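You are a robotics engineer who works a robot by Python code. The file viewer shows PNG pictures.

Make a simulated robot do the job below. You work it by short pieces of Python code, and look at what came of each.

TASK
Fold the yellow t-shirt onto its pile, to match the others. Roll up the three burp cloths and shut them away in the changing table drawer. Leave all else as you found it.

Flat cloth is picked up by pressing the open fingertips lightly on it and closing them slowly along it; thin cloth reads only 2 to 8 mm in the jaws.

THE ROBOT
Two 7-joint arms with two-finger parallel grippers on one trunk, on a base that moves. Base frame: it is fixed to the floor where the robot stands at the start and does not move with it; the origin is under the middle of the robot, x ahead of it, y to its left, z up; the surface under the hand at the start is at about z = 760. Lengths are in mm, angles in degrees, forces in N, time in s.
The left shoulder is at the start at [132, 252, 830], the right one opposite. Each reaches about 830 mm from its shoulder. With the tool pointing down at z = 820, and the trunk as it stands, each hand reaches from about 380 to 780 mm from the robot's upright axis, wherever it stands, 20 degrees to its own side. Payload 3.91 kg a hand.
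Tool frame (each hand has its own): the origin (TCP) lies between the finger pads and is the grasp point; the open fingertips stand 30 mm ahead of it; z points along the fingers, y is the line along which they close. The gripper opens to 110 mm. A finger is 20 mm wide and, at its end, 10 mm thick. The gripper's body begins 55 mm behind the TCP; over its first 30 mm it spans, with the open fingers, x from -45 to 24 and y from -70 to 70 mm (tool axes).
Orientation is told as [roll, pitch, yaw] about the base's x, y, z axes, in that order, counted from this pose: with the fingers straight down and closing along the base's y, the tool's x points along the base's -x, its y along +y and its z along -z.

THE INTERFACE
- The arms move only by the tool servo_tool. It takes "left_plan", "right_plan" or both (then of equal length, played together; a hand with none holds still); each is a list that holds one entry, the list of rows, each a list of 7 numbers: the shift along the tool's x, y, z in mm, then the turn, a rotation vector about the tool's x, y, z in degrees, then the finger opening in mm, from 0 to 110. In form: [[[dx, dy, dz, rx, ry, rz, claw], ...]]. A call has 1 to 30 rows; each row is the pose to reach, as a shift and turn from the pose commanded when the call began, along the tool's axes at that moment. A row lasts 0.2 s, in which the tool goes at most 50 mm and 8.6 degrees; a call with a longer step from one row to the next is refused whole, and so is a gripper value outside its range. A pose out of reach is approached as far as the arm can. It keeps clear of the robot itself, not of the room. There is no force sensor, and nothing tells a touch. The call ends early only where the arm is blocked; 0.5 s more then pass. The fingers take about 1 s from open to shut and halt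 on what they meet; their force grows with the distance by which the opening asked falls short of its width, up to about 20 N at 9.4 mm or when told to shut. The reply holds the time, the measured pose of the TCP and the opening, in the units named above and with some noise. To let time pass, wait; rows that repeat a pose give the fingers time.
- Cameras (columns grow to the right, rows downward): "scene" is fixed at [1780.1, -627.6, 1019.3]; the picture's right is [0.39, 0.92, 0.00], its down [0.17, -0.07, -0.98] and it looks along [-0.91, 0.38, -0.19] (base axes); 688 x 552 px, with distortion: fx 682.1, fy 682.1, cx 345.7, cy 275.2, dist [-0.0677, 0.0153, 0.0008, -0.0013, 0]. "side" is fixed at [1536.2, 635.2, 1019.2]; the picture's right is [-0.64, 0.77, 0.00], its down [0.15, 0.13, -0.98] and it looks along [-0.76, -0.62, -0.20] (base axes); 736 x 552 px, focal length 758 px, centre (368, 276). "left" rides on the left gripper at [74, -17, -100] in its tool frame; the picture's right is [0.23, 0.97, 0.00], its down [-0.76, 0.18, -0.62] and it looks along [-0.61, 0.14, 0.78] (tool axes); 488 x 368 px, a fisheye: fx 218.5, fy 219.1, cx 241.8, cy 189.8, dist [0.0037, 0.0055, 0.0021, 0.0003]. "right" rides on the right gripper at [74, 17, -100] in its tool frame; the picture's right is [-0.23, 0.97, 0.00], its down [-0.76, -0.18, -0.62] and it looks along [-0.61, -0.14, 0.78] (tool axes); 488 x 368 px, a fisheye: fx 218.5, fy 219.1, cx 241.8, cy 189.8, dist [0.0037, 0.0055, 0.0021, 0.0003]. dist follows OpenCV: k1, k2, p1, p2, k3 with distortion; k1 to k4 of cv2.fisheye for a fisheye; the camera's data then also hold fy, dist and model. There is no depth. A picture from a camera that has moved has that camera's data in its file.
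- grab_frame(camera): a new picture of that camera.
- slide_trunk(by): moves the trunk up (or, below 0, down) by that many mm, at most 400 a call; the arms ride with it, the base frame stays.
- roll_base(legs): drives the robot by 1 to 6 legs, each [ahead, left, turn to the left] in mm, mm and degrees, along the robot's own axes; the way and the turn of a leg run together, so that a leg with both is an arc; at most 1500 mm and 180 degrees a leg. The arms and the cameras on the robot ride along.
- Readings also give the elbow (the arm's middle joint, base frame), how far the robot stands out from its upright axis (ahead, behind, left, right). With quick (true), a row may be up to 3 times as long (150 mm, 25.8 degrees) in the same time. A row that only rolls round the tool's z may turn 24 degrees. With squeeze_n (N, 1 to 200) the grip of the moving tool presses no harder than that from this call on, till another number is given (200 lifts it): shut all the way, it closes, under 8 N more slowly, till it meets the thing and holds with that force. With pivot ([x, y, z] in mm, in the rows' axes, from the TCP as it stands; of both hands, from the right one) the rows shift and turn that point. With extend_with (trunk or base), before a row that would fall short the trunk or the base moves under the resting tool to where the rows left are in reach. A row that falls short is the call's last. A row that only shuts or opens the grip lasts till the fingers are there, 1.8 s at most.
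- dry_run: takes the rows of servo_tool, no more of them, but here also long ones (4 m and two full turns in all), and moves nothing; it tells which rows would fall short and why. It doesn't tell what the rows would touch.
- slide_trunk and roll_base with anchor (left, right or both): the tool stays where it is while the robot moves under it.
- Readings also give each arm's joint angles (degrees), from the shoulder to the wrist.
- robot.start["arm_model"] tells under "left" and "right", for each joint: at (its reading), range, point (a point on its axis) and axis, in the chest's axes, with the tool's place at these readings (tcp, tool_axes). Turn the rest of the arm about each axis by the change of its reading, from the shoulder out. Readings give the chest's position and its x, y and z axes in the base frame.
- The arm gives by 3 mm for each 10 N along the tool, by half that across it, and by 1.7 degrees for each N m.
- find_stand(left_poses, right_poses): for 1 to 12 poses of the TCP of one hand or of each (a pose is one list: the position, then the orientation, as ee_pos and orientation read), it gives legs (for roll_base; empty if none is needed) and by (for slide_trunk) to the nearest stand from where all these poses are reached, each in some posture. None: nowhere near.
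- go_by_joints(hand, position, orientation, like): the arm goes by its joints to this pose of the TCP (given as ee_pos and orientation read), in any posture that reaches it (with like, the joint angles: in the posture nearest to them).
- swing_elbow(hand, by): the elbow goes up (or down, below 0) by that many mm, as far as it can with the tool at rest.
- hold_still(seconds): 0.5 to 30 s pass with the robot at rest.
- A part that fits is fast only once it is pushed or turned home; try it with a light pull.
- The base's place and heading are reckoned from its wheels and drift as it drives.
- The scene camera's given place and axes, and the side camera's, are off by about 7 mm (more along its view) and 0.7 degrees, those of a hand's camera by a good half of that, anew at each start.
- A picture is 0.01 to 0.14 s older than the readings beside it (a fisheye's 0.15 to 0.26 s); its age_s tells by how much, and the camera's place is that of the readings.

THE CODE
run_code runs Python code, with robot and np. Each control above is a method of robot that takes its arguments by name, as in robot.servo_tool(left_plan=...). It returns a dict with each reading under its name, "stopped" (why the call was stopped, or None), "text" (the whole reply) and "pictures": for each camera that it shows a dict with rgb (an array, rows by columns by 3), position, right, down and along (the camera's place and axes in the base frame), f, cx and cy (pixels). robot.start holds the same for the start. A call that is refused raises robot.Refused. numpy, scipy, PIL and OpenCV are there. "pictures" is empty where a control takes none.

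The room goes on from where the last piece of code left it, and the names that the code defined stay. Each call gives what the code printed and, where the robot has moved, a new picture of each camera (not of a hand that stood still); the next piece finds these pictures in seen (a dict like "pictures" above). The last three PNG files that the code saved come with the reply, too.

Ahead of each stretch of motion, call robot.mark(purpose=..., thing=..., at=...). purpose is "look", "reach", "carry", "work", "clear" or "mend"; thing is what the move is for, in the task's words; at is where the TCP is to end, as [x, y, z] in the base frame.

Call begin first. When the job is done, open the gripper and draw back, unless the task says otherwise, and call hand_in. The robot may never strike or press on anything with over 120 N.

Request:
begin()

```text
The code runs in /workdir/runs/start0.
time: 0.0
left_ee_pos: [495.3, 72.1, 935.9]
left_orientation: [-0.1, 0.0, 0.1]
left_opening: 109.8
left_joint angles: [161.3, 19.2, -72.0, 88.6, -63.1, 115.2, -100.3]
left_elbow: [416.1, 334.6, 982.5]
right_ee_pos: [477.3, -317.1, 989.3]
right_orientation: [0.0, 0.0, 0.0]
right_opening: 109.9
right_joint angles: [29.6, 138.5, 44.4, 89.9, 138.3, -105.1, 32.8]
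right_elbow: [218.9, -455.5, 1078.2]
trunk travel left (down, up): [-100.0, 414.0]
robot x, y, heading: [0.2, -0.6, 0.2]
stands out: [540.0, 320.0, 407.0, 538.0]
chest position: [118.3, -0.9, 844.7]
chest axes: [[0.7084, 0.0, -0.7059], [0.0, 1.0, 0.0], [0.7059, 0.0, 0.7084]]
at 0 s; pictures: scene, right, left, side
```

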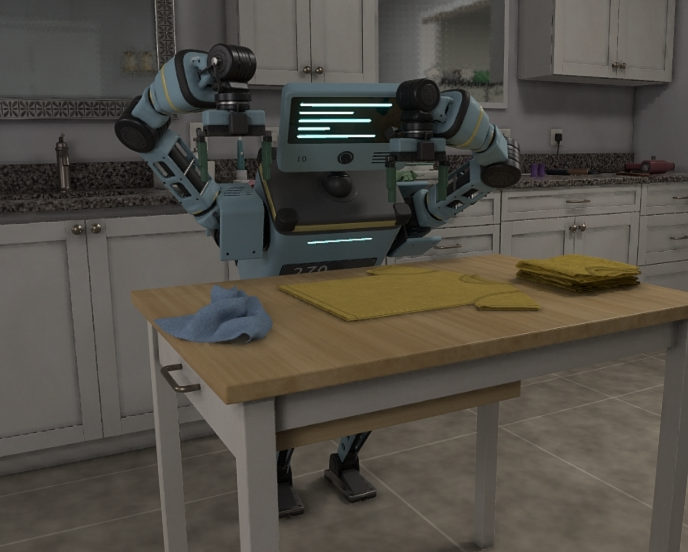

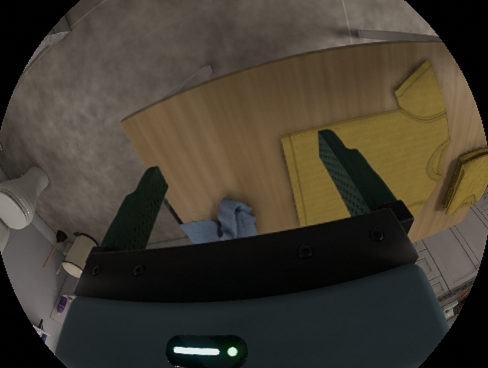

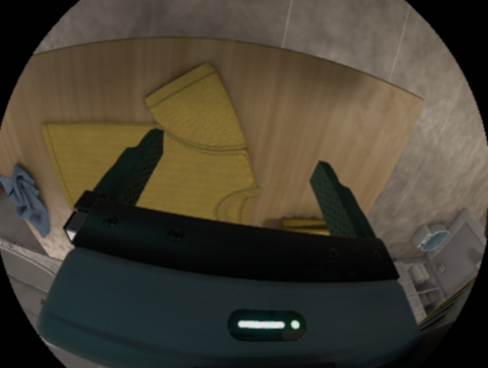

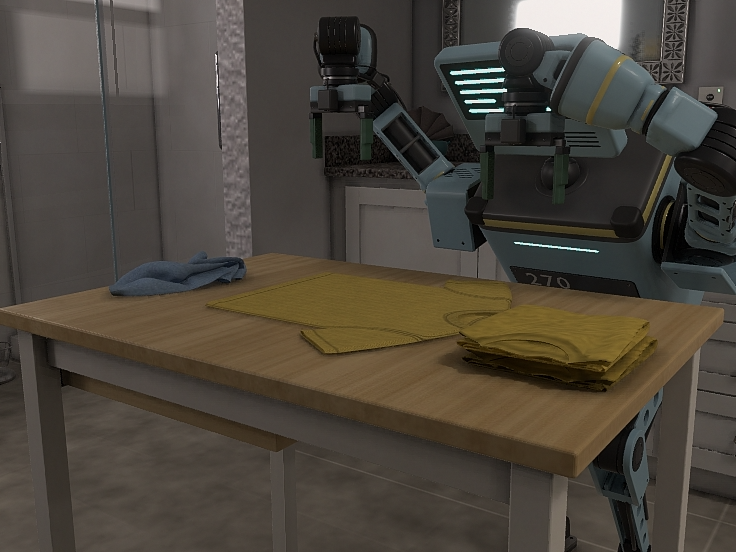

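```python
import numpy as np, cv2
from PIL import Image
st=robot.start
print(st.keys())
print(st.get('text'))
for k,p in st['pictures'].items():
    print(k,{a:(b if a!='rgb' else b.shape) for a,b in p.items()})
print(st['arm_model'])
def up(img,box,s,name):
    im=Image.fromarray(img).crop(box); im=im.resize((im.width*s,im.height*s),Image.LANCZOS)
    a=np.array(im).astype(float); a=255*(a/255)**0.7
    Image.fromarray(a.astype(np.uint8)).save(name)
P=st['pictures']
up(P['scene']['rgb'],(110,230,400,480),4,'a.png')
up(P['side']['rgb'],(0,230,370,480),3,'b.png')
up(P['side']['rgb'],(400,260,736,420),4,'c.png')
```

```text
dict_keys(['stopped', 'text', 'time', 'left_ee_pos', 'left_orientation', 'left_opening', 'left_joint angles', 'left_elbow', 'right_ee_pos', 'right_orientation', 'right_opening', 'right_joint angles', 'right_elbow', 'trunk travel left (down, up)', 'robot x, y, heading', 'stands out', 'chest position', 'chest axes', 'pictures', 'arm_model'])
time: 0.0
left_ee_pos: [495.3, 72.1, 935.9]
left_orientation: [-0.1, 0.0, 0.1]
left_opening: 109.8
left_joint angles: [161.3, 19.2, -72.0, 88.6, -63.1, 115.2, -100.3]
left_elbow: [416.1, 334.6, 982.5]
right_ee_pos: [477.3, -317.1, 989.3]
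right_orientation: [0.0, 0.0, 0.0]
right_opening: 109.9
right_joint angles: [29.6, 138.5, 44.4, 89.9, 138.3, -105.1, 32.8]
right_elbow: [218.9, -455.5, 1078.2]
trunk travel left (down, up): [-100.0, 414.0]
robot x, y, heading: [0.2, -0.6, 0.2]
stands out: [540.0, 320.0, 407.0, 538.0]
chest position: [118.3, -0.9, 844.7]
chest axes: [[0.7084, 0.0, -0.7059], [0.0, 1.0, 0.0], [0.7059, 0.0, 0.7084]]
scene {'position': array([1780.1, -627.6, 1019.3]), 'right': array([0.3873, 0.922 , 0.    ]), 'down': array([ 0.1725, -0.0725, -0.9823]), 'along': array([-0.9057,  0.3804, -0.1871]), 'f': 682.1, 'cx': 345.7, 'cy': 275.2, 'fy': 682.1, 'dist': array([-0.0677,  0.0153,  0.0008, -0.0013,  0.    ]), 'model': 'radial', 'age_s': 0.027, 'rgb': (552, 688, 3)}
right {'position': array([ 404.2, -297.2, 1089.3]), 'right': array([ 2.272e-01,  9.738e-01, -9.000e-04]), 'down': array([ 0.7621, -0.1772,  0.6227]), 'along': array([ 0.6063, -0.1421, -0.7825]), 'f': 218.5, 'cx': 241.8, 'cy': 189.8, 'fy': 219.1, 'dist': array([0.0037, 0.0055, 0.0021, 0.0003]), 'model': 'fisheye', 'age_s': 0.199, 'rgb': (368, 488, 3)}
left {'position': array([ 419.4,   54.4, 1035.9]), 'right': array([-0.2295,  0.9733,  0.0014]), 'down': array([0.7614, 0.1786, 0.6231]), 'along': array([ 0.6063,  0.144 , -0.7821]), 'f': 218.5, 'cx': 241.8, 'cy': 189.8, 'fy': 219.1, 'dist': array([0.0037, 0.0055, 0.0021, 0.0003]), 'model': 'fisheye', 'age_s': 0.226, 'rgb': (368, 488, 3)}
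side {'position': array([1536.2,  635.2, 1019.2]), 'right': array([-0.6371,  0.7708,  0.    ]), 'down': array([ 0.1518,  0.1255, -0.9804]), 'along': array([-0.7557, -0.6246, -0.197 ]), 'f': 758.3, 'cx': 368.0, 'cy': 276.0, 'age_s': 0.05, 'rgb': (552, 736, 3)}
{'left': {'at': [161.31, 19.15, -72.05, 88.56, -63.11, 115.16, -100.34], 'range': [[-66.0, 170.0], [-23.0, 147.0], [-147.0, 147.0], [2.0, 144.0], [-164.0, 164.0], [-115.0, 115.0], [-172.0, 172.0]], 'point': [[20.0, 182.0, 0.0], [20.0, 252.0, 0.0], [50.2, 284.8, 89.3], [115.0, 334.2, 309.6], [106.1, 257.2, 377.1], [67.6, 71.3, 464.2], [106.4, 71.3, 425.3]], 'axis': [[0.0, -1.0, 0.0], [-0.9473, 0.0, 0.3204], [-0.3027, -0.3281, -0.8948], [0.9336, -0.2911, -0.209], [0.1843, 0.8902, -0.4167], [0.6964, 0.1809, 0.6945], [-0.7061, 0.0001, 0.7081]], 'slides': [False, False, False, False, False, False, False], 'tcp': [201.7, 71.3, 329.7], 'tool_axes': [[-0.7081, -0.0015, -0.7061], [-0.001, 1.0, -0.0011], [0.7061, -0.0001, -0.7081]]}, 'right': {'at': [29.6, 138.46, 44.42, 89.91, 138.34, -105.06, 32.79], 'range': [[-66.0, 170.0], [-23.0, 147.0], [-147.0, 147.0], [2.0, 144.0], [-164.0, 164.0], [-115.0, 115.0], [-172.0, 172.0]], 'point': [[20.0, -182.0, 0.0], [20.0, -252.0, 0.0], [-16.9, -318.2, 65.0], [-91.3, -457.0, 239.3], [-63.9, -425.5, 333.2], [17.8, -316.3, 491.4], [56.6, -316.3, 452.5]], 'axis': [[0.0, -1.0, 0.0], [-0.8695, 0.0, -0.4939], [-0.3697, -0.6632, 0.6508], [-0.8425, 0.5346, 0.0661], [0.3911, 0.5228, 0.7574], [0.3833, -0.8407, 0.3824], [0.7063, 0.0, -0.7079]], 'slides': [False, False, False, False, False, False, False], 'tcp': [152.0, -316.3, 356.9], 'tool_axes': [[-0.7079, 0.0001, -0.7063], [0.0001, 1.0, 0.0001], [0.7063, 0.0, -0.7079]]}}
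at 0 s; pictures: a.png, b.png, c.png
```

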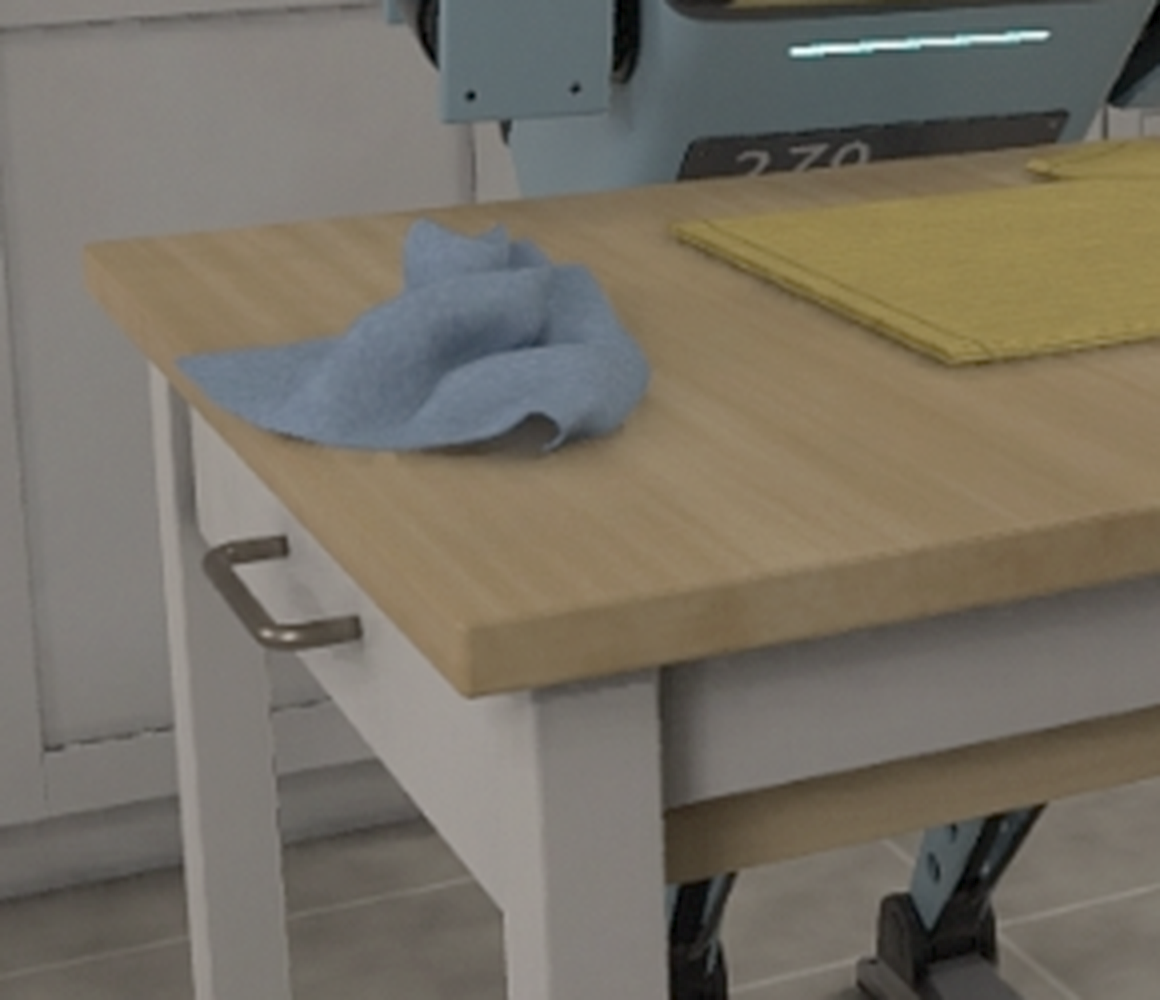

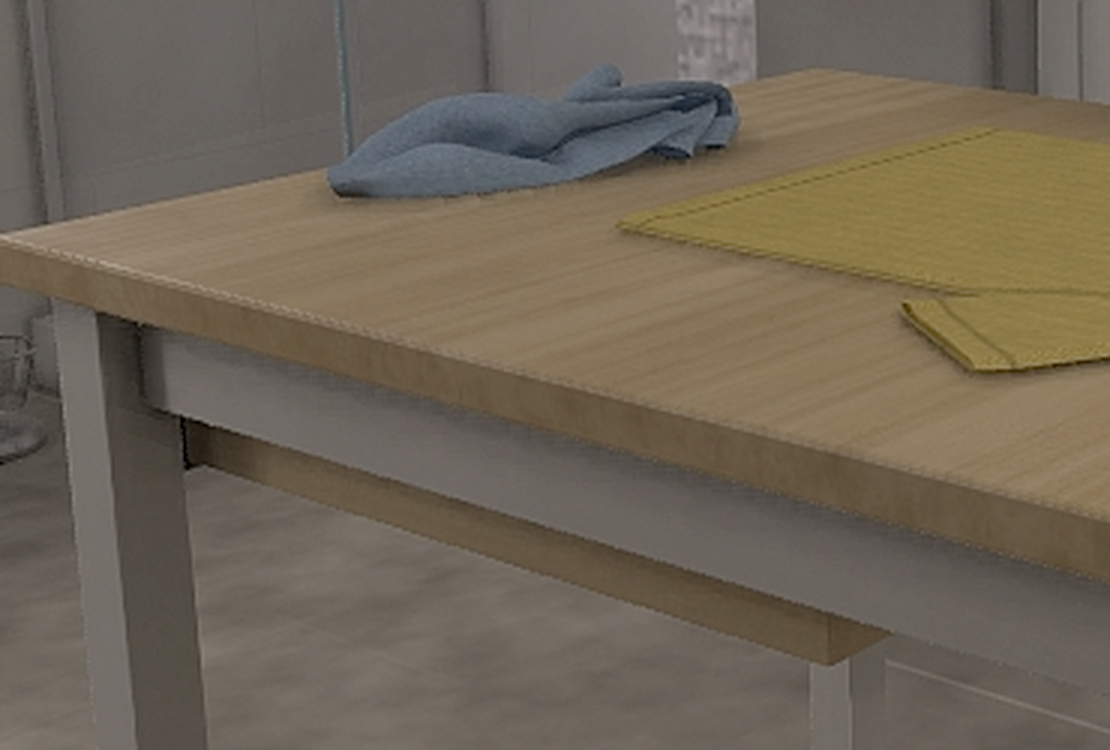

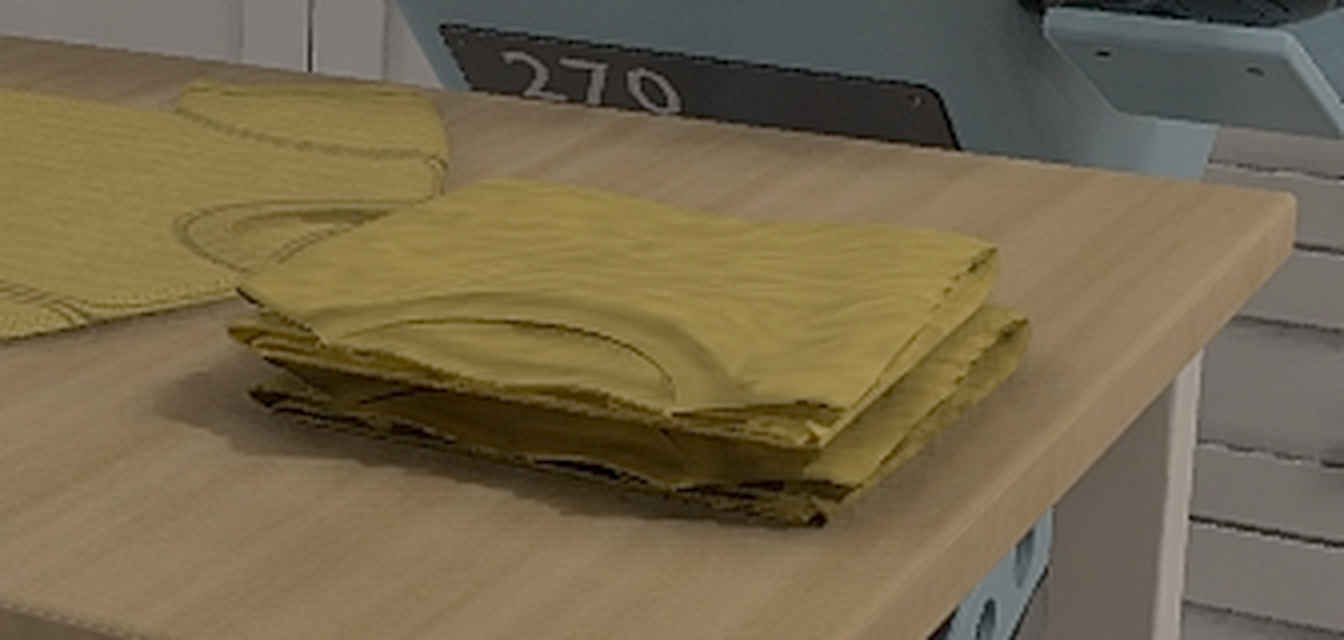

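```python
def proj(p,X):
    X=np.asarray(X,float); d=X-np.asarray(p['position'])
    x=d@np.asarray(p['right']); y=d@np.asarray(p['down']); z=d@np.asarray(p['along'])
    m=p.get('model'); fy=p.get('fy',p['f'])
    if m=='fisheye':
        r=np.hypot(x,y)+1e-9; th=np.arctan2(r,z); k=p['dist']
        td=th*(1+k[0]*th**2+k[1]*th**4+k[2]*th**6+k[3]*th**8)
        u=td*x/r; v=td*y/r
    else:
        u=x/z; v=y/z
        if m=='radial':
            k1,k2,p1,p2,k3=p['dist']; r2=u*u+v*v; g=1+k1*r2+k2*r2**2+k3*r2**3
            u,v=u*g+2*p1*u*v+p2*(r2+2*u*u), v*g+p1*(r2+2*v*v)+2*p2*u*v
        u=np.where(z>0,u,1e3)
    return np.stack([p['cx']+p['f']*u,p['cy']+fy*v],-1)
def ray(p,uv):
    fy=p.get('fy',p['f']); m=p.get('model')
    K=np.array([[p['f'],0,p['cx']],[0,fy,p['cy']],[0,0,1]])
    if m=='fisheye':
        u=(uv[0]-p['cx'])/p['f']; v=(uv[1]-p['cy'])/fy; td=np.hypot(u,v)+1e-12; th=td; k=p['dist']
        for _ in range(20): th=td/(1+k[0]*th**2+k[1]*th**4+k[2]*th**6+k[3]*th**8)
        d=np.array([np.sin(th)*u/td,np.sin(th)*v/td,np.cos(th)])
    else:
        q=cv2.undistortPoints(np.array([[uv]],float),K,np.asarray(p['dist']) if m=='radial' else None)[0,0]
        d=np.array([q[0],q[1],1])
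    d=d[0]*np.asarray(p['right'])+d[1]*np.asarray(p['down'])+d[2]*np.asarray(p['along'])
    return d/np.linalg.norm(d)
def onz(p,uv,z=760):
    d=ray(p,uv); o=np.asarray(p['position']); return o+d*(z-o[2])/d[2]
def tri(*a):
    A=np.zeros((3,3)); b=np.zeros(3); L=[]
    for p,uv in a:
        d=ray(p,uv); o=np.asarray(p['position']); M=np.eye(3)-np.outer(d,d); A+=M; b+=M@o; L.append((M,o))
    X=np.linalg.solve(A,b); return X.round(1),[round(float(np.linalg.norm(M@(X-o))),1) for M,o in L]
def bright(a,g=0.7): return (255*(a/255.)**g).astype(np.uint8)
def top(p,name=None,xr=(250,1050),yr=(-650,650),z=760,s=1.0,grid=100,g=0.7):
    xs=np.arange(xr[1],xr[0],-1/s); ys=np.arange(yr[1],yr[0],-1/s)
    X,Y=np.meshgrid(xs,ys,indexing='ij'); uv=proj(p,np.stack([X,Y,np.full_like(X,z)],-1)).astype(np.float32)
    im=bright(cv2.remap(p['rgb'],uv[...,0],uv[...,1],cv2.INTER_CUBIC),g).copy()
    if grid:
        ov=im.copy()
        for x in range(int(np.ceil(xr[0]/grid))*grid,int(xr[1])+1,grid):
            r=int((xr[1]-x)*s); cv2.line(ov,(0,r),(im.shape[1],r),(255,255,255),1); cv2.putText(im,str(x),(2,r-2),0,0.45,(255,0,0),1); cv2.putText(ov,str(x),(2,r-2),0,0.45,(255,0,0),1)
        for y in range(int(np.ceil(yr[0]/grid))*grid,int(yr[1])+1,grid):
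            c=int((yr[1]-y)*s); cv2.line(ov,(c,0),(c,im.shape[0]),(255,255,255),1); cv2.putText(im,str(y),(c+2,12),0,0.45,(255,0,0),1); cv2.putText(ov,str(y),(c+2,12),0,0.45,(255,0,0),1)
        im=(0.7*im+0.3*ov).astype(np.uint8)
    if name: Image.fromarray(im).save(name)
    return im
top(P['scene'],'a.png'); top(P['side'],'b.png')
a=top(P['left'],s=0.8);b=top(P['right'],s=0.8); Image.fromarray(np.vstack([a,b])).save('c.png')
```

```text
at 0 s; pictures: a.png, b.png, c.png
```

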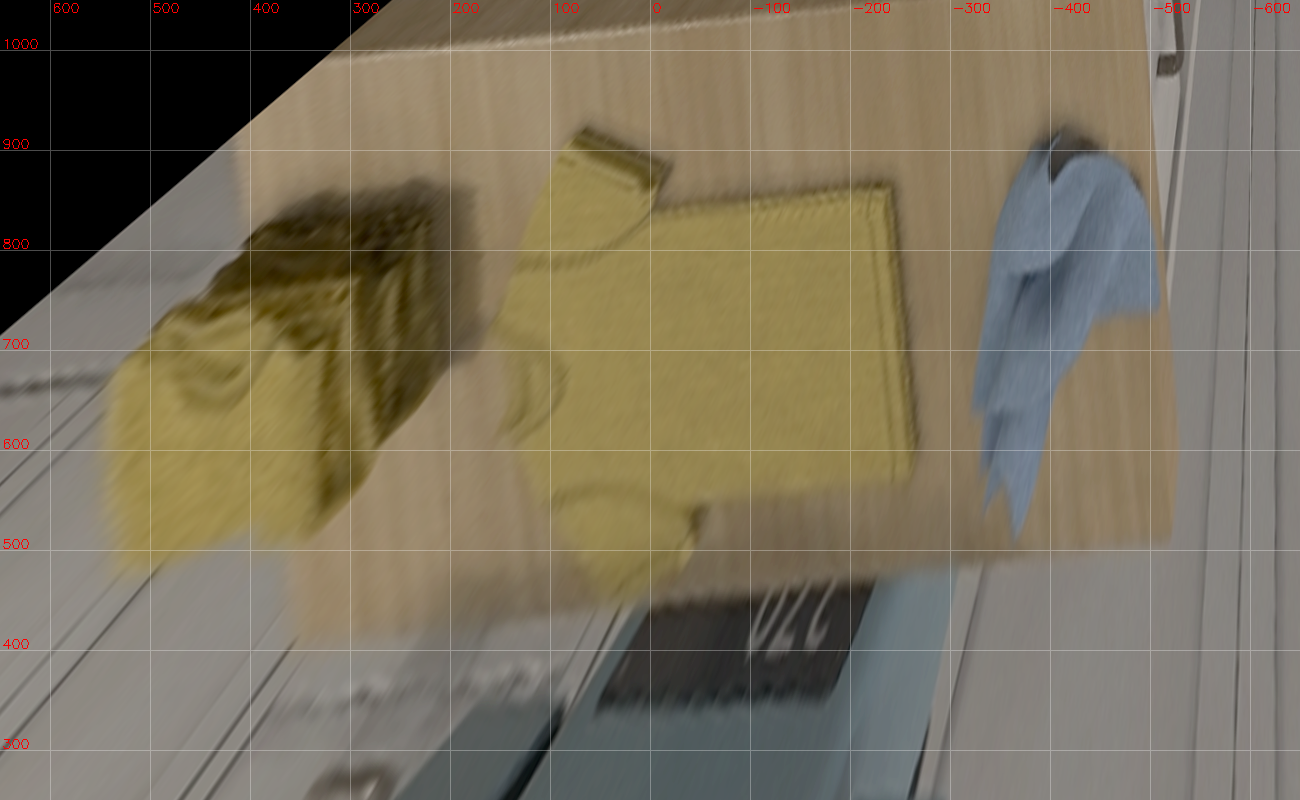

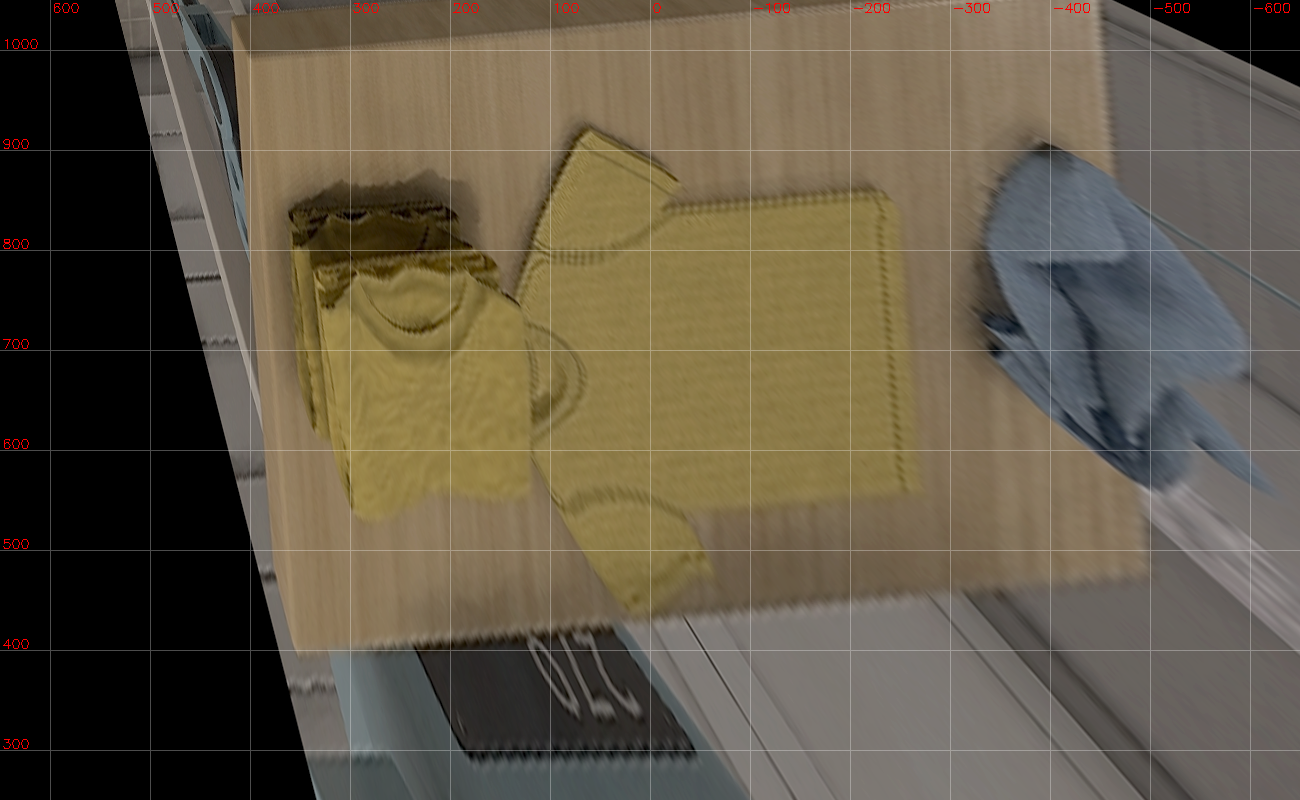

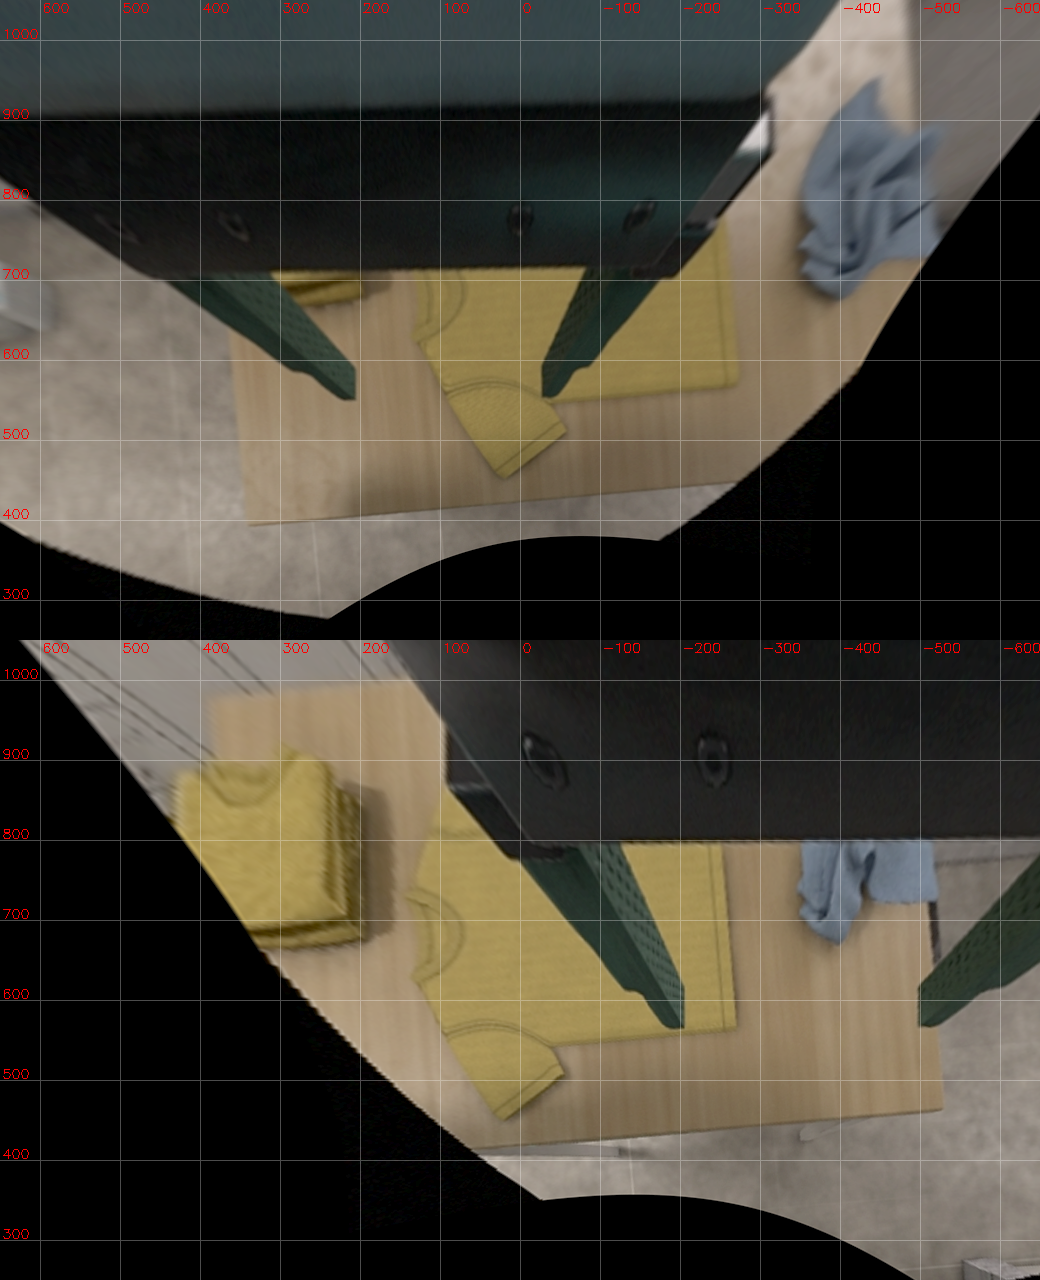

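```python
up(P['scene']['rgb'],(380,100,688,320),4,'a.png')
up(P['right']['rgb'],(0,0,488,368),3,'b.png')
up(P['left']['rgb'],(0,0,488,368),3,'c.png')
```

```text
at 0 s; pictures: a.png, b.png, c.png
```

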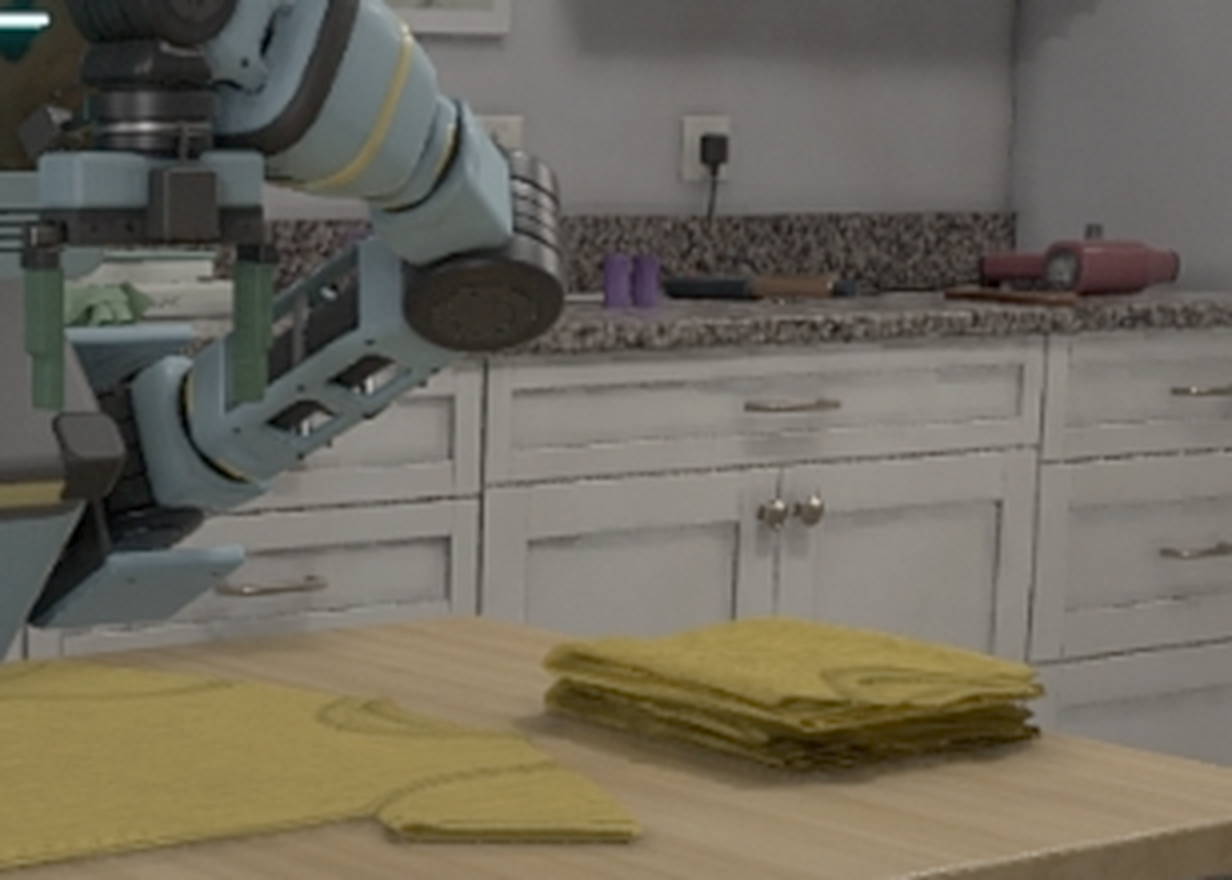

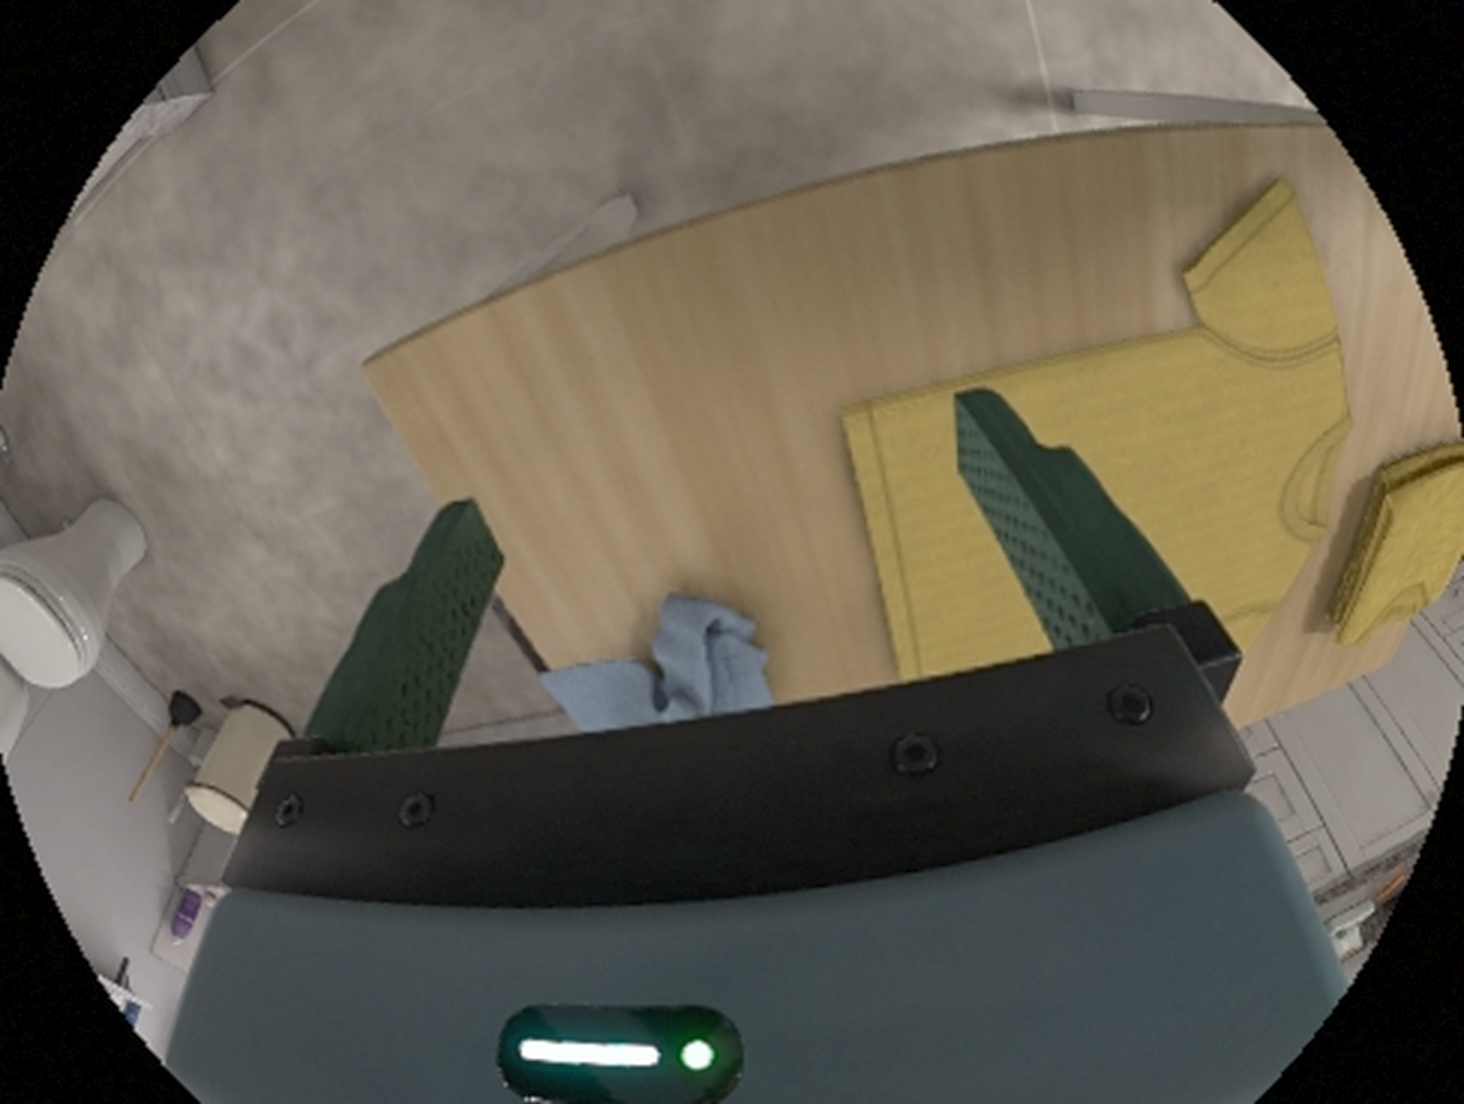

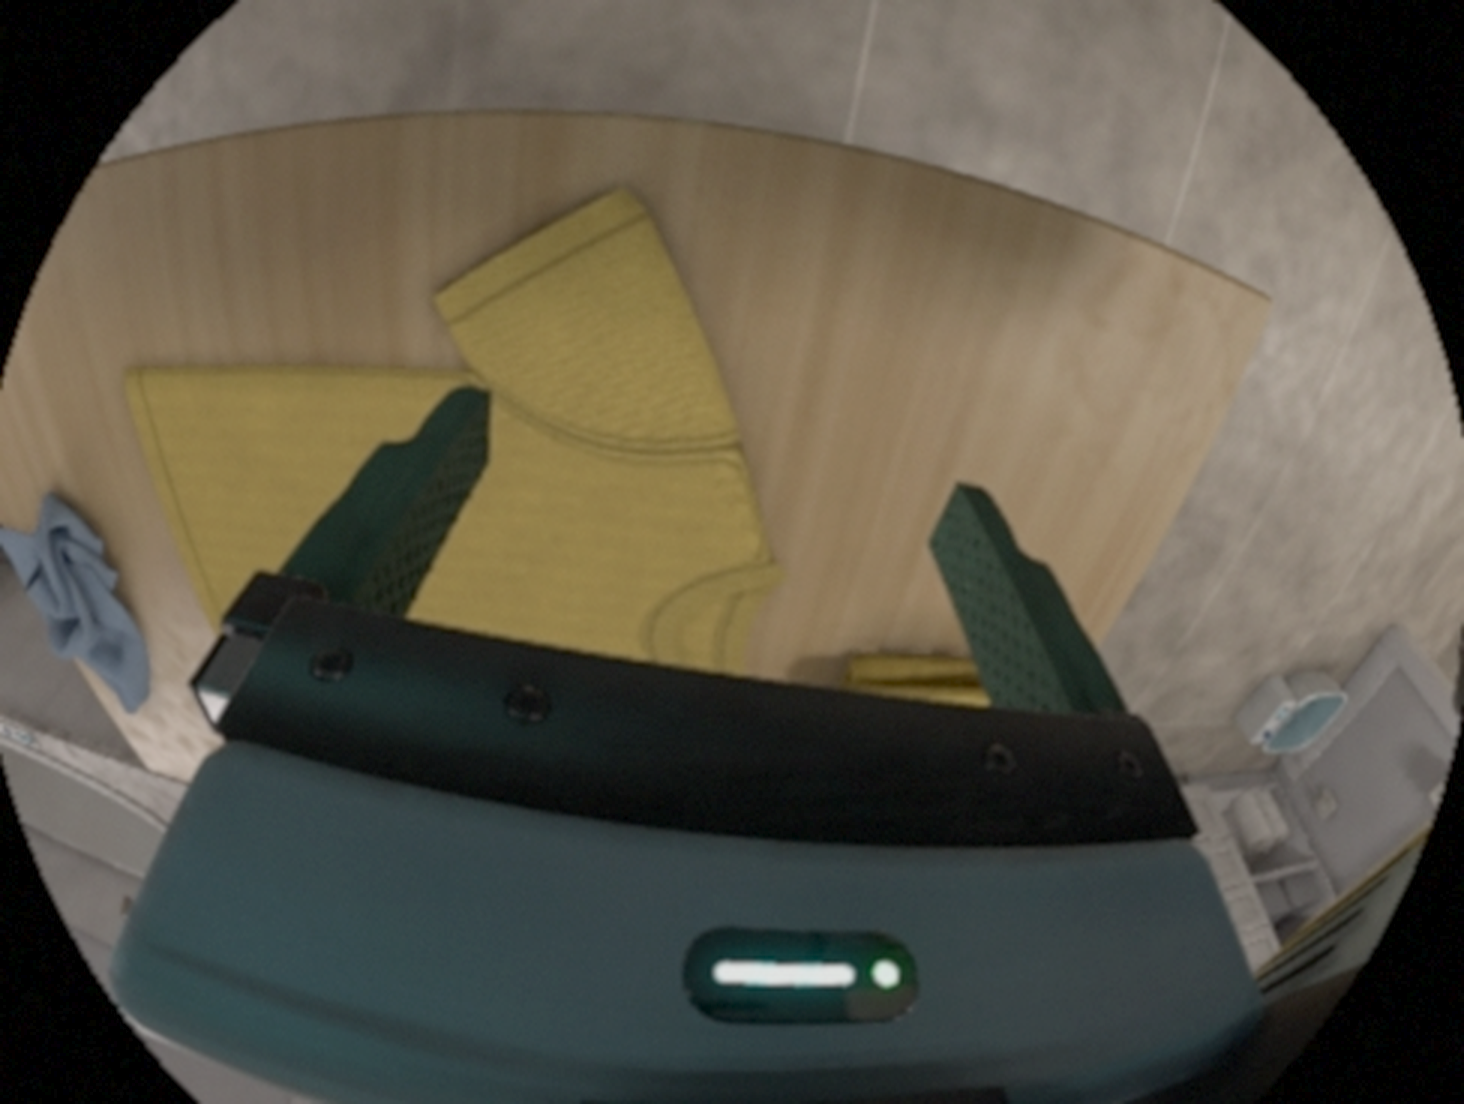

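```python
import time; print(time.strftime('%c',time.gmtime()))
def avg(cam,n=8):
    L=[]
    for i in range(n):
        r=robot.grab_frame(camera=cam); p=r['pictures'][cam]; L.append(p['rgb'].astype(float))
    p=dict(p); p['rgb']=np.mean(L,0).round().astype(np.uint8); return p
A0={c:avg(c,6) for c in ['scene','side','left','right']}
def zoom(p,box,s,name=None,tick=10,g=0.7):
    img=p['rgb'] if isinstance(p,dict) else p
    im=Image.fromarray(img).crop(box); im=im.resize((im.width*s,im.height*s),Image.BICUBIC)
    a=bright(np.array(im),g).copy()
    if tick:
        for x in range((box[0]//tick+1)*tick,box[2],tick):
            c=int((x-box[0]+0.5)*s); cv2.line(a,(c,0),(c,6),(255,0,0),1)
            if x%(2*tick)==0: cv2.putText(a,str(x),(c-12,18),0,0.4,(255,0,0),1)
        for y in range((box[1]//tick+1)*tick,box[3],tick):
            c=int((y-box[1]+0.5)*s); cv2.line(a,(0,c),(6,c),(255,0,0),1)
            if y%(2*tick)==0: cv2.putText(a,str(y),(8,c+4),0,0.4,(255,0,0),1)
    if name: Image.fromarray(a).save(name)
    return a
zoom(A0['side'],(420,260,680,410),5,'a.png')
zoom(A0['scene'],(420,235,660,325),6,'b.png')
zoom(A0['right'],(370,50,488,230),6,'c.png')
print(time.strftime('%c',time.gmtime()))
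```

```text
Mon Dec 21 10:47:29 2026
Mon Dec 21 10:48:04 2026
at 0 s; pictures: a.png, b.png, c.png
```

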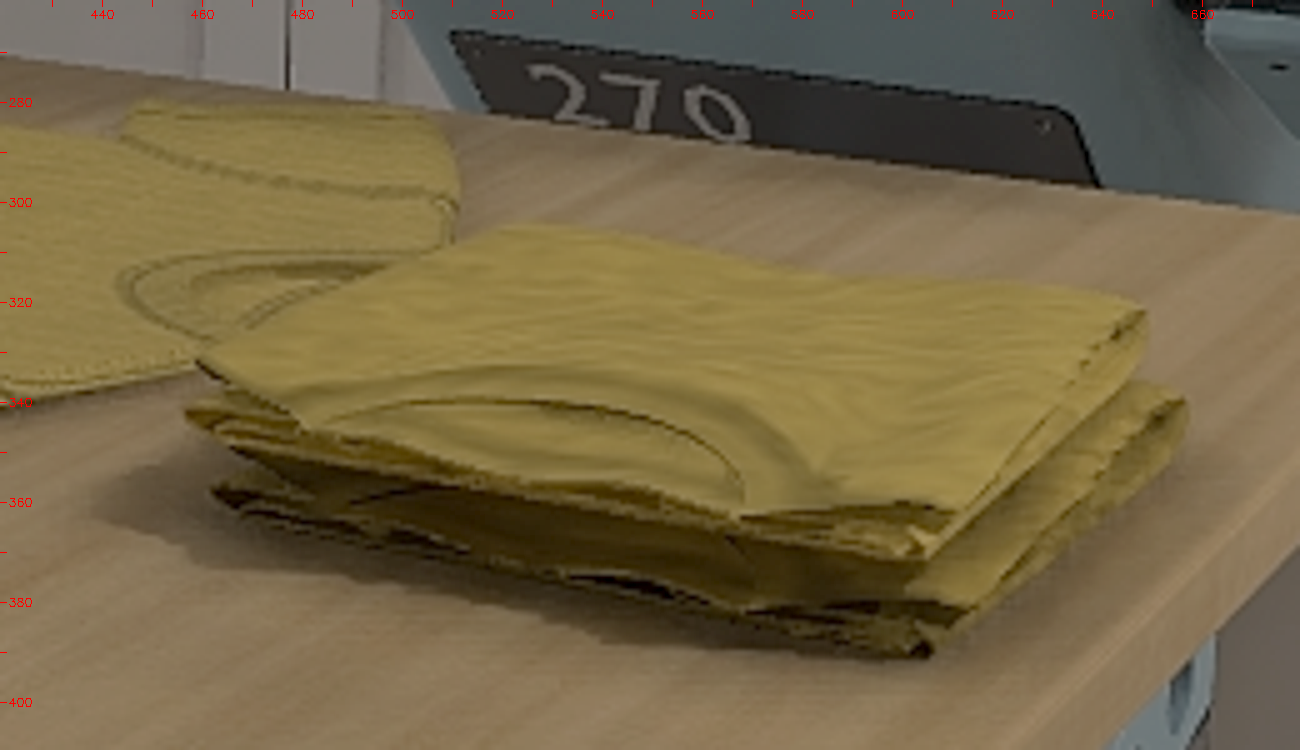

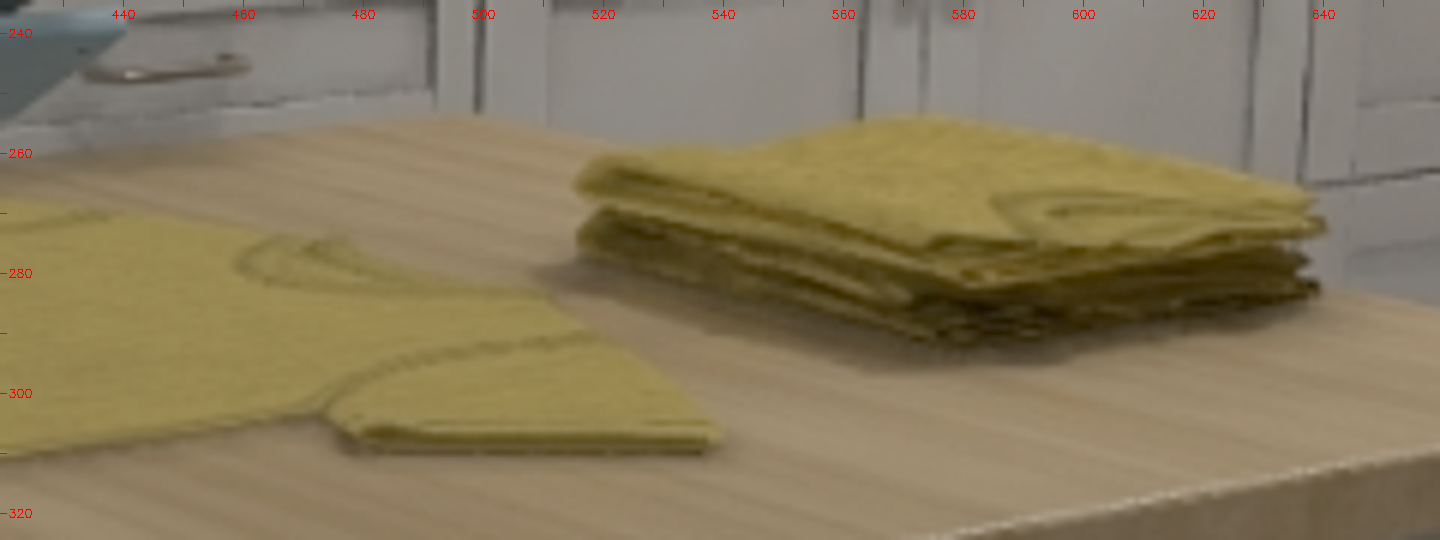

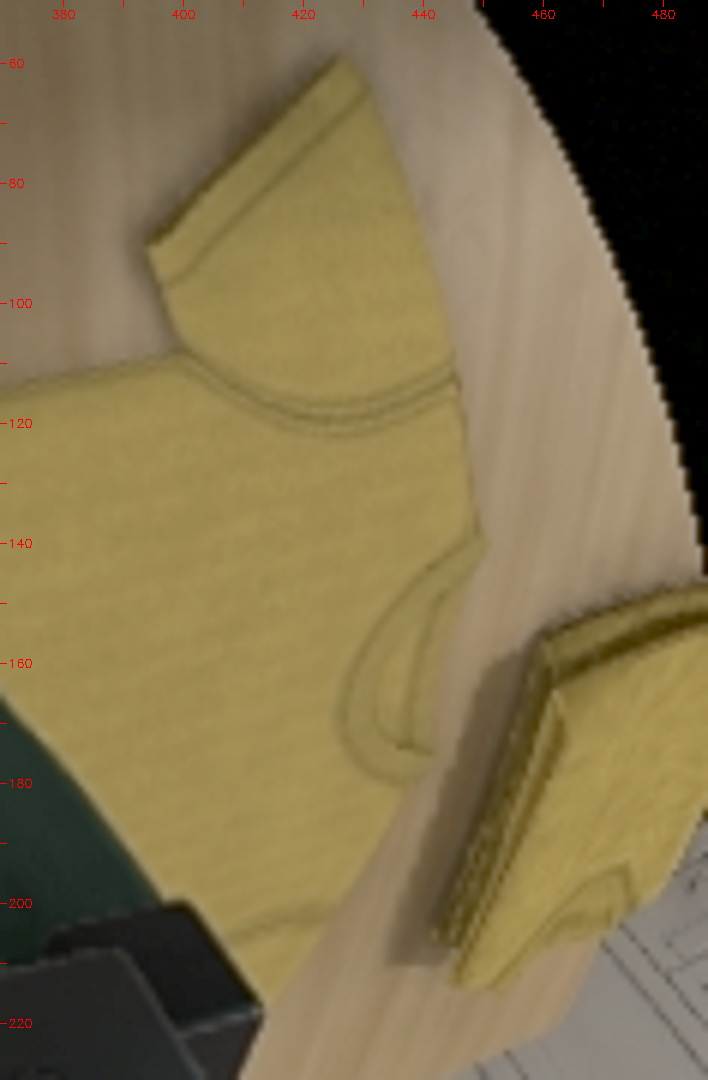

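```python
zoom(A0['scene'],(120,240,410,420),5,'a.png')
zoom(A0['side'],(0,230,360,380),4,'b.png')
a=zoom(A0['scene'],(180,110,460,230),5); b=zoom(A0['side'],(300,90,580,220),5)
for im,cam,box in ((a,'scene',(180,110)),(b,'side',(300,90))):
    for h in ('left','right'):
        e=np.array(st[h+'_ee_pos'])
        for sy in (-1,1):
            for dy in (55,65):
              for dx in (-10,10):
                uv=proj(A0[cam],e+[dx,sy*dy,-30]); cv2.circle(im,(int((uv[0]-box[0]+.5)*5),int((uv[1]-box[1]+.5)*5)),2,(255,0,0),-1)
Image.fromarray(np.vstack([a,b])).save('c.png')
```

```text
at 0 s; pictures: a.png, b.png, c.png
```

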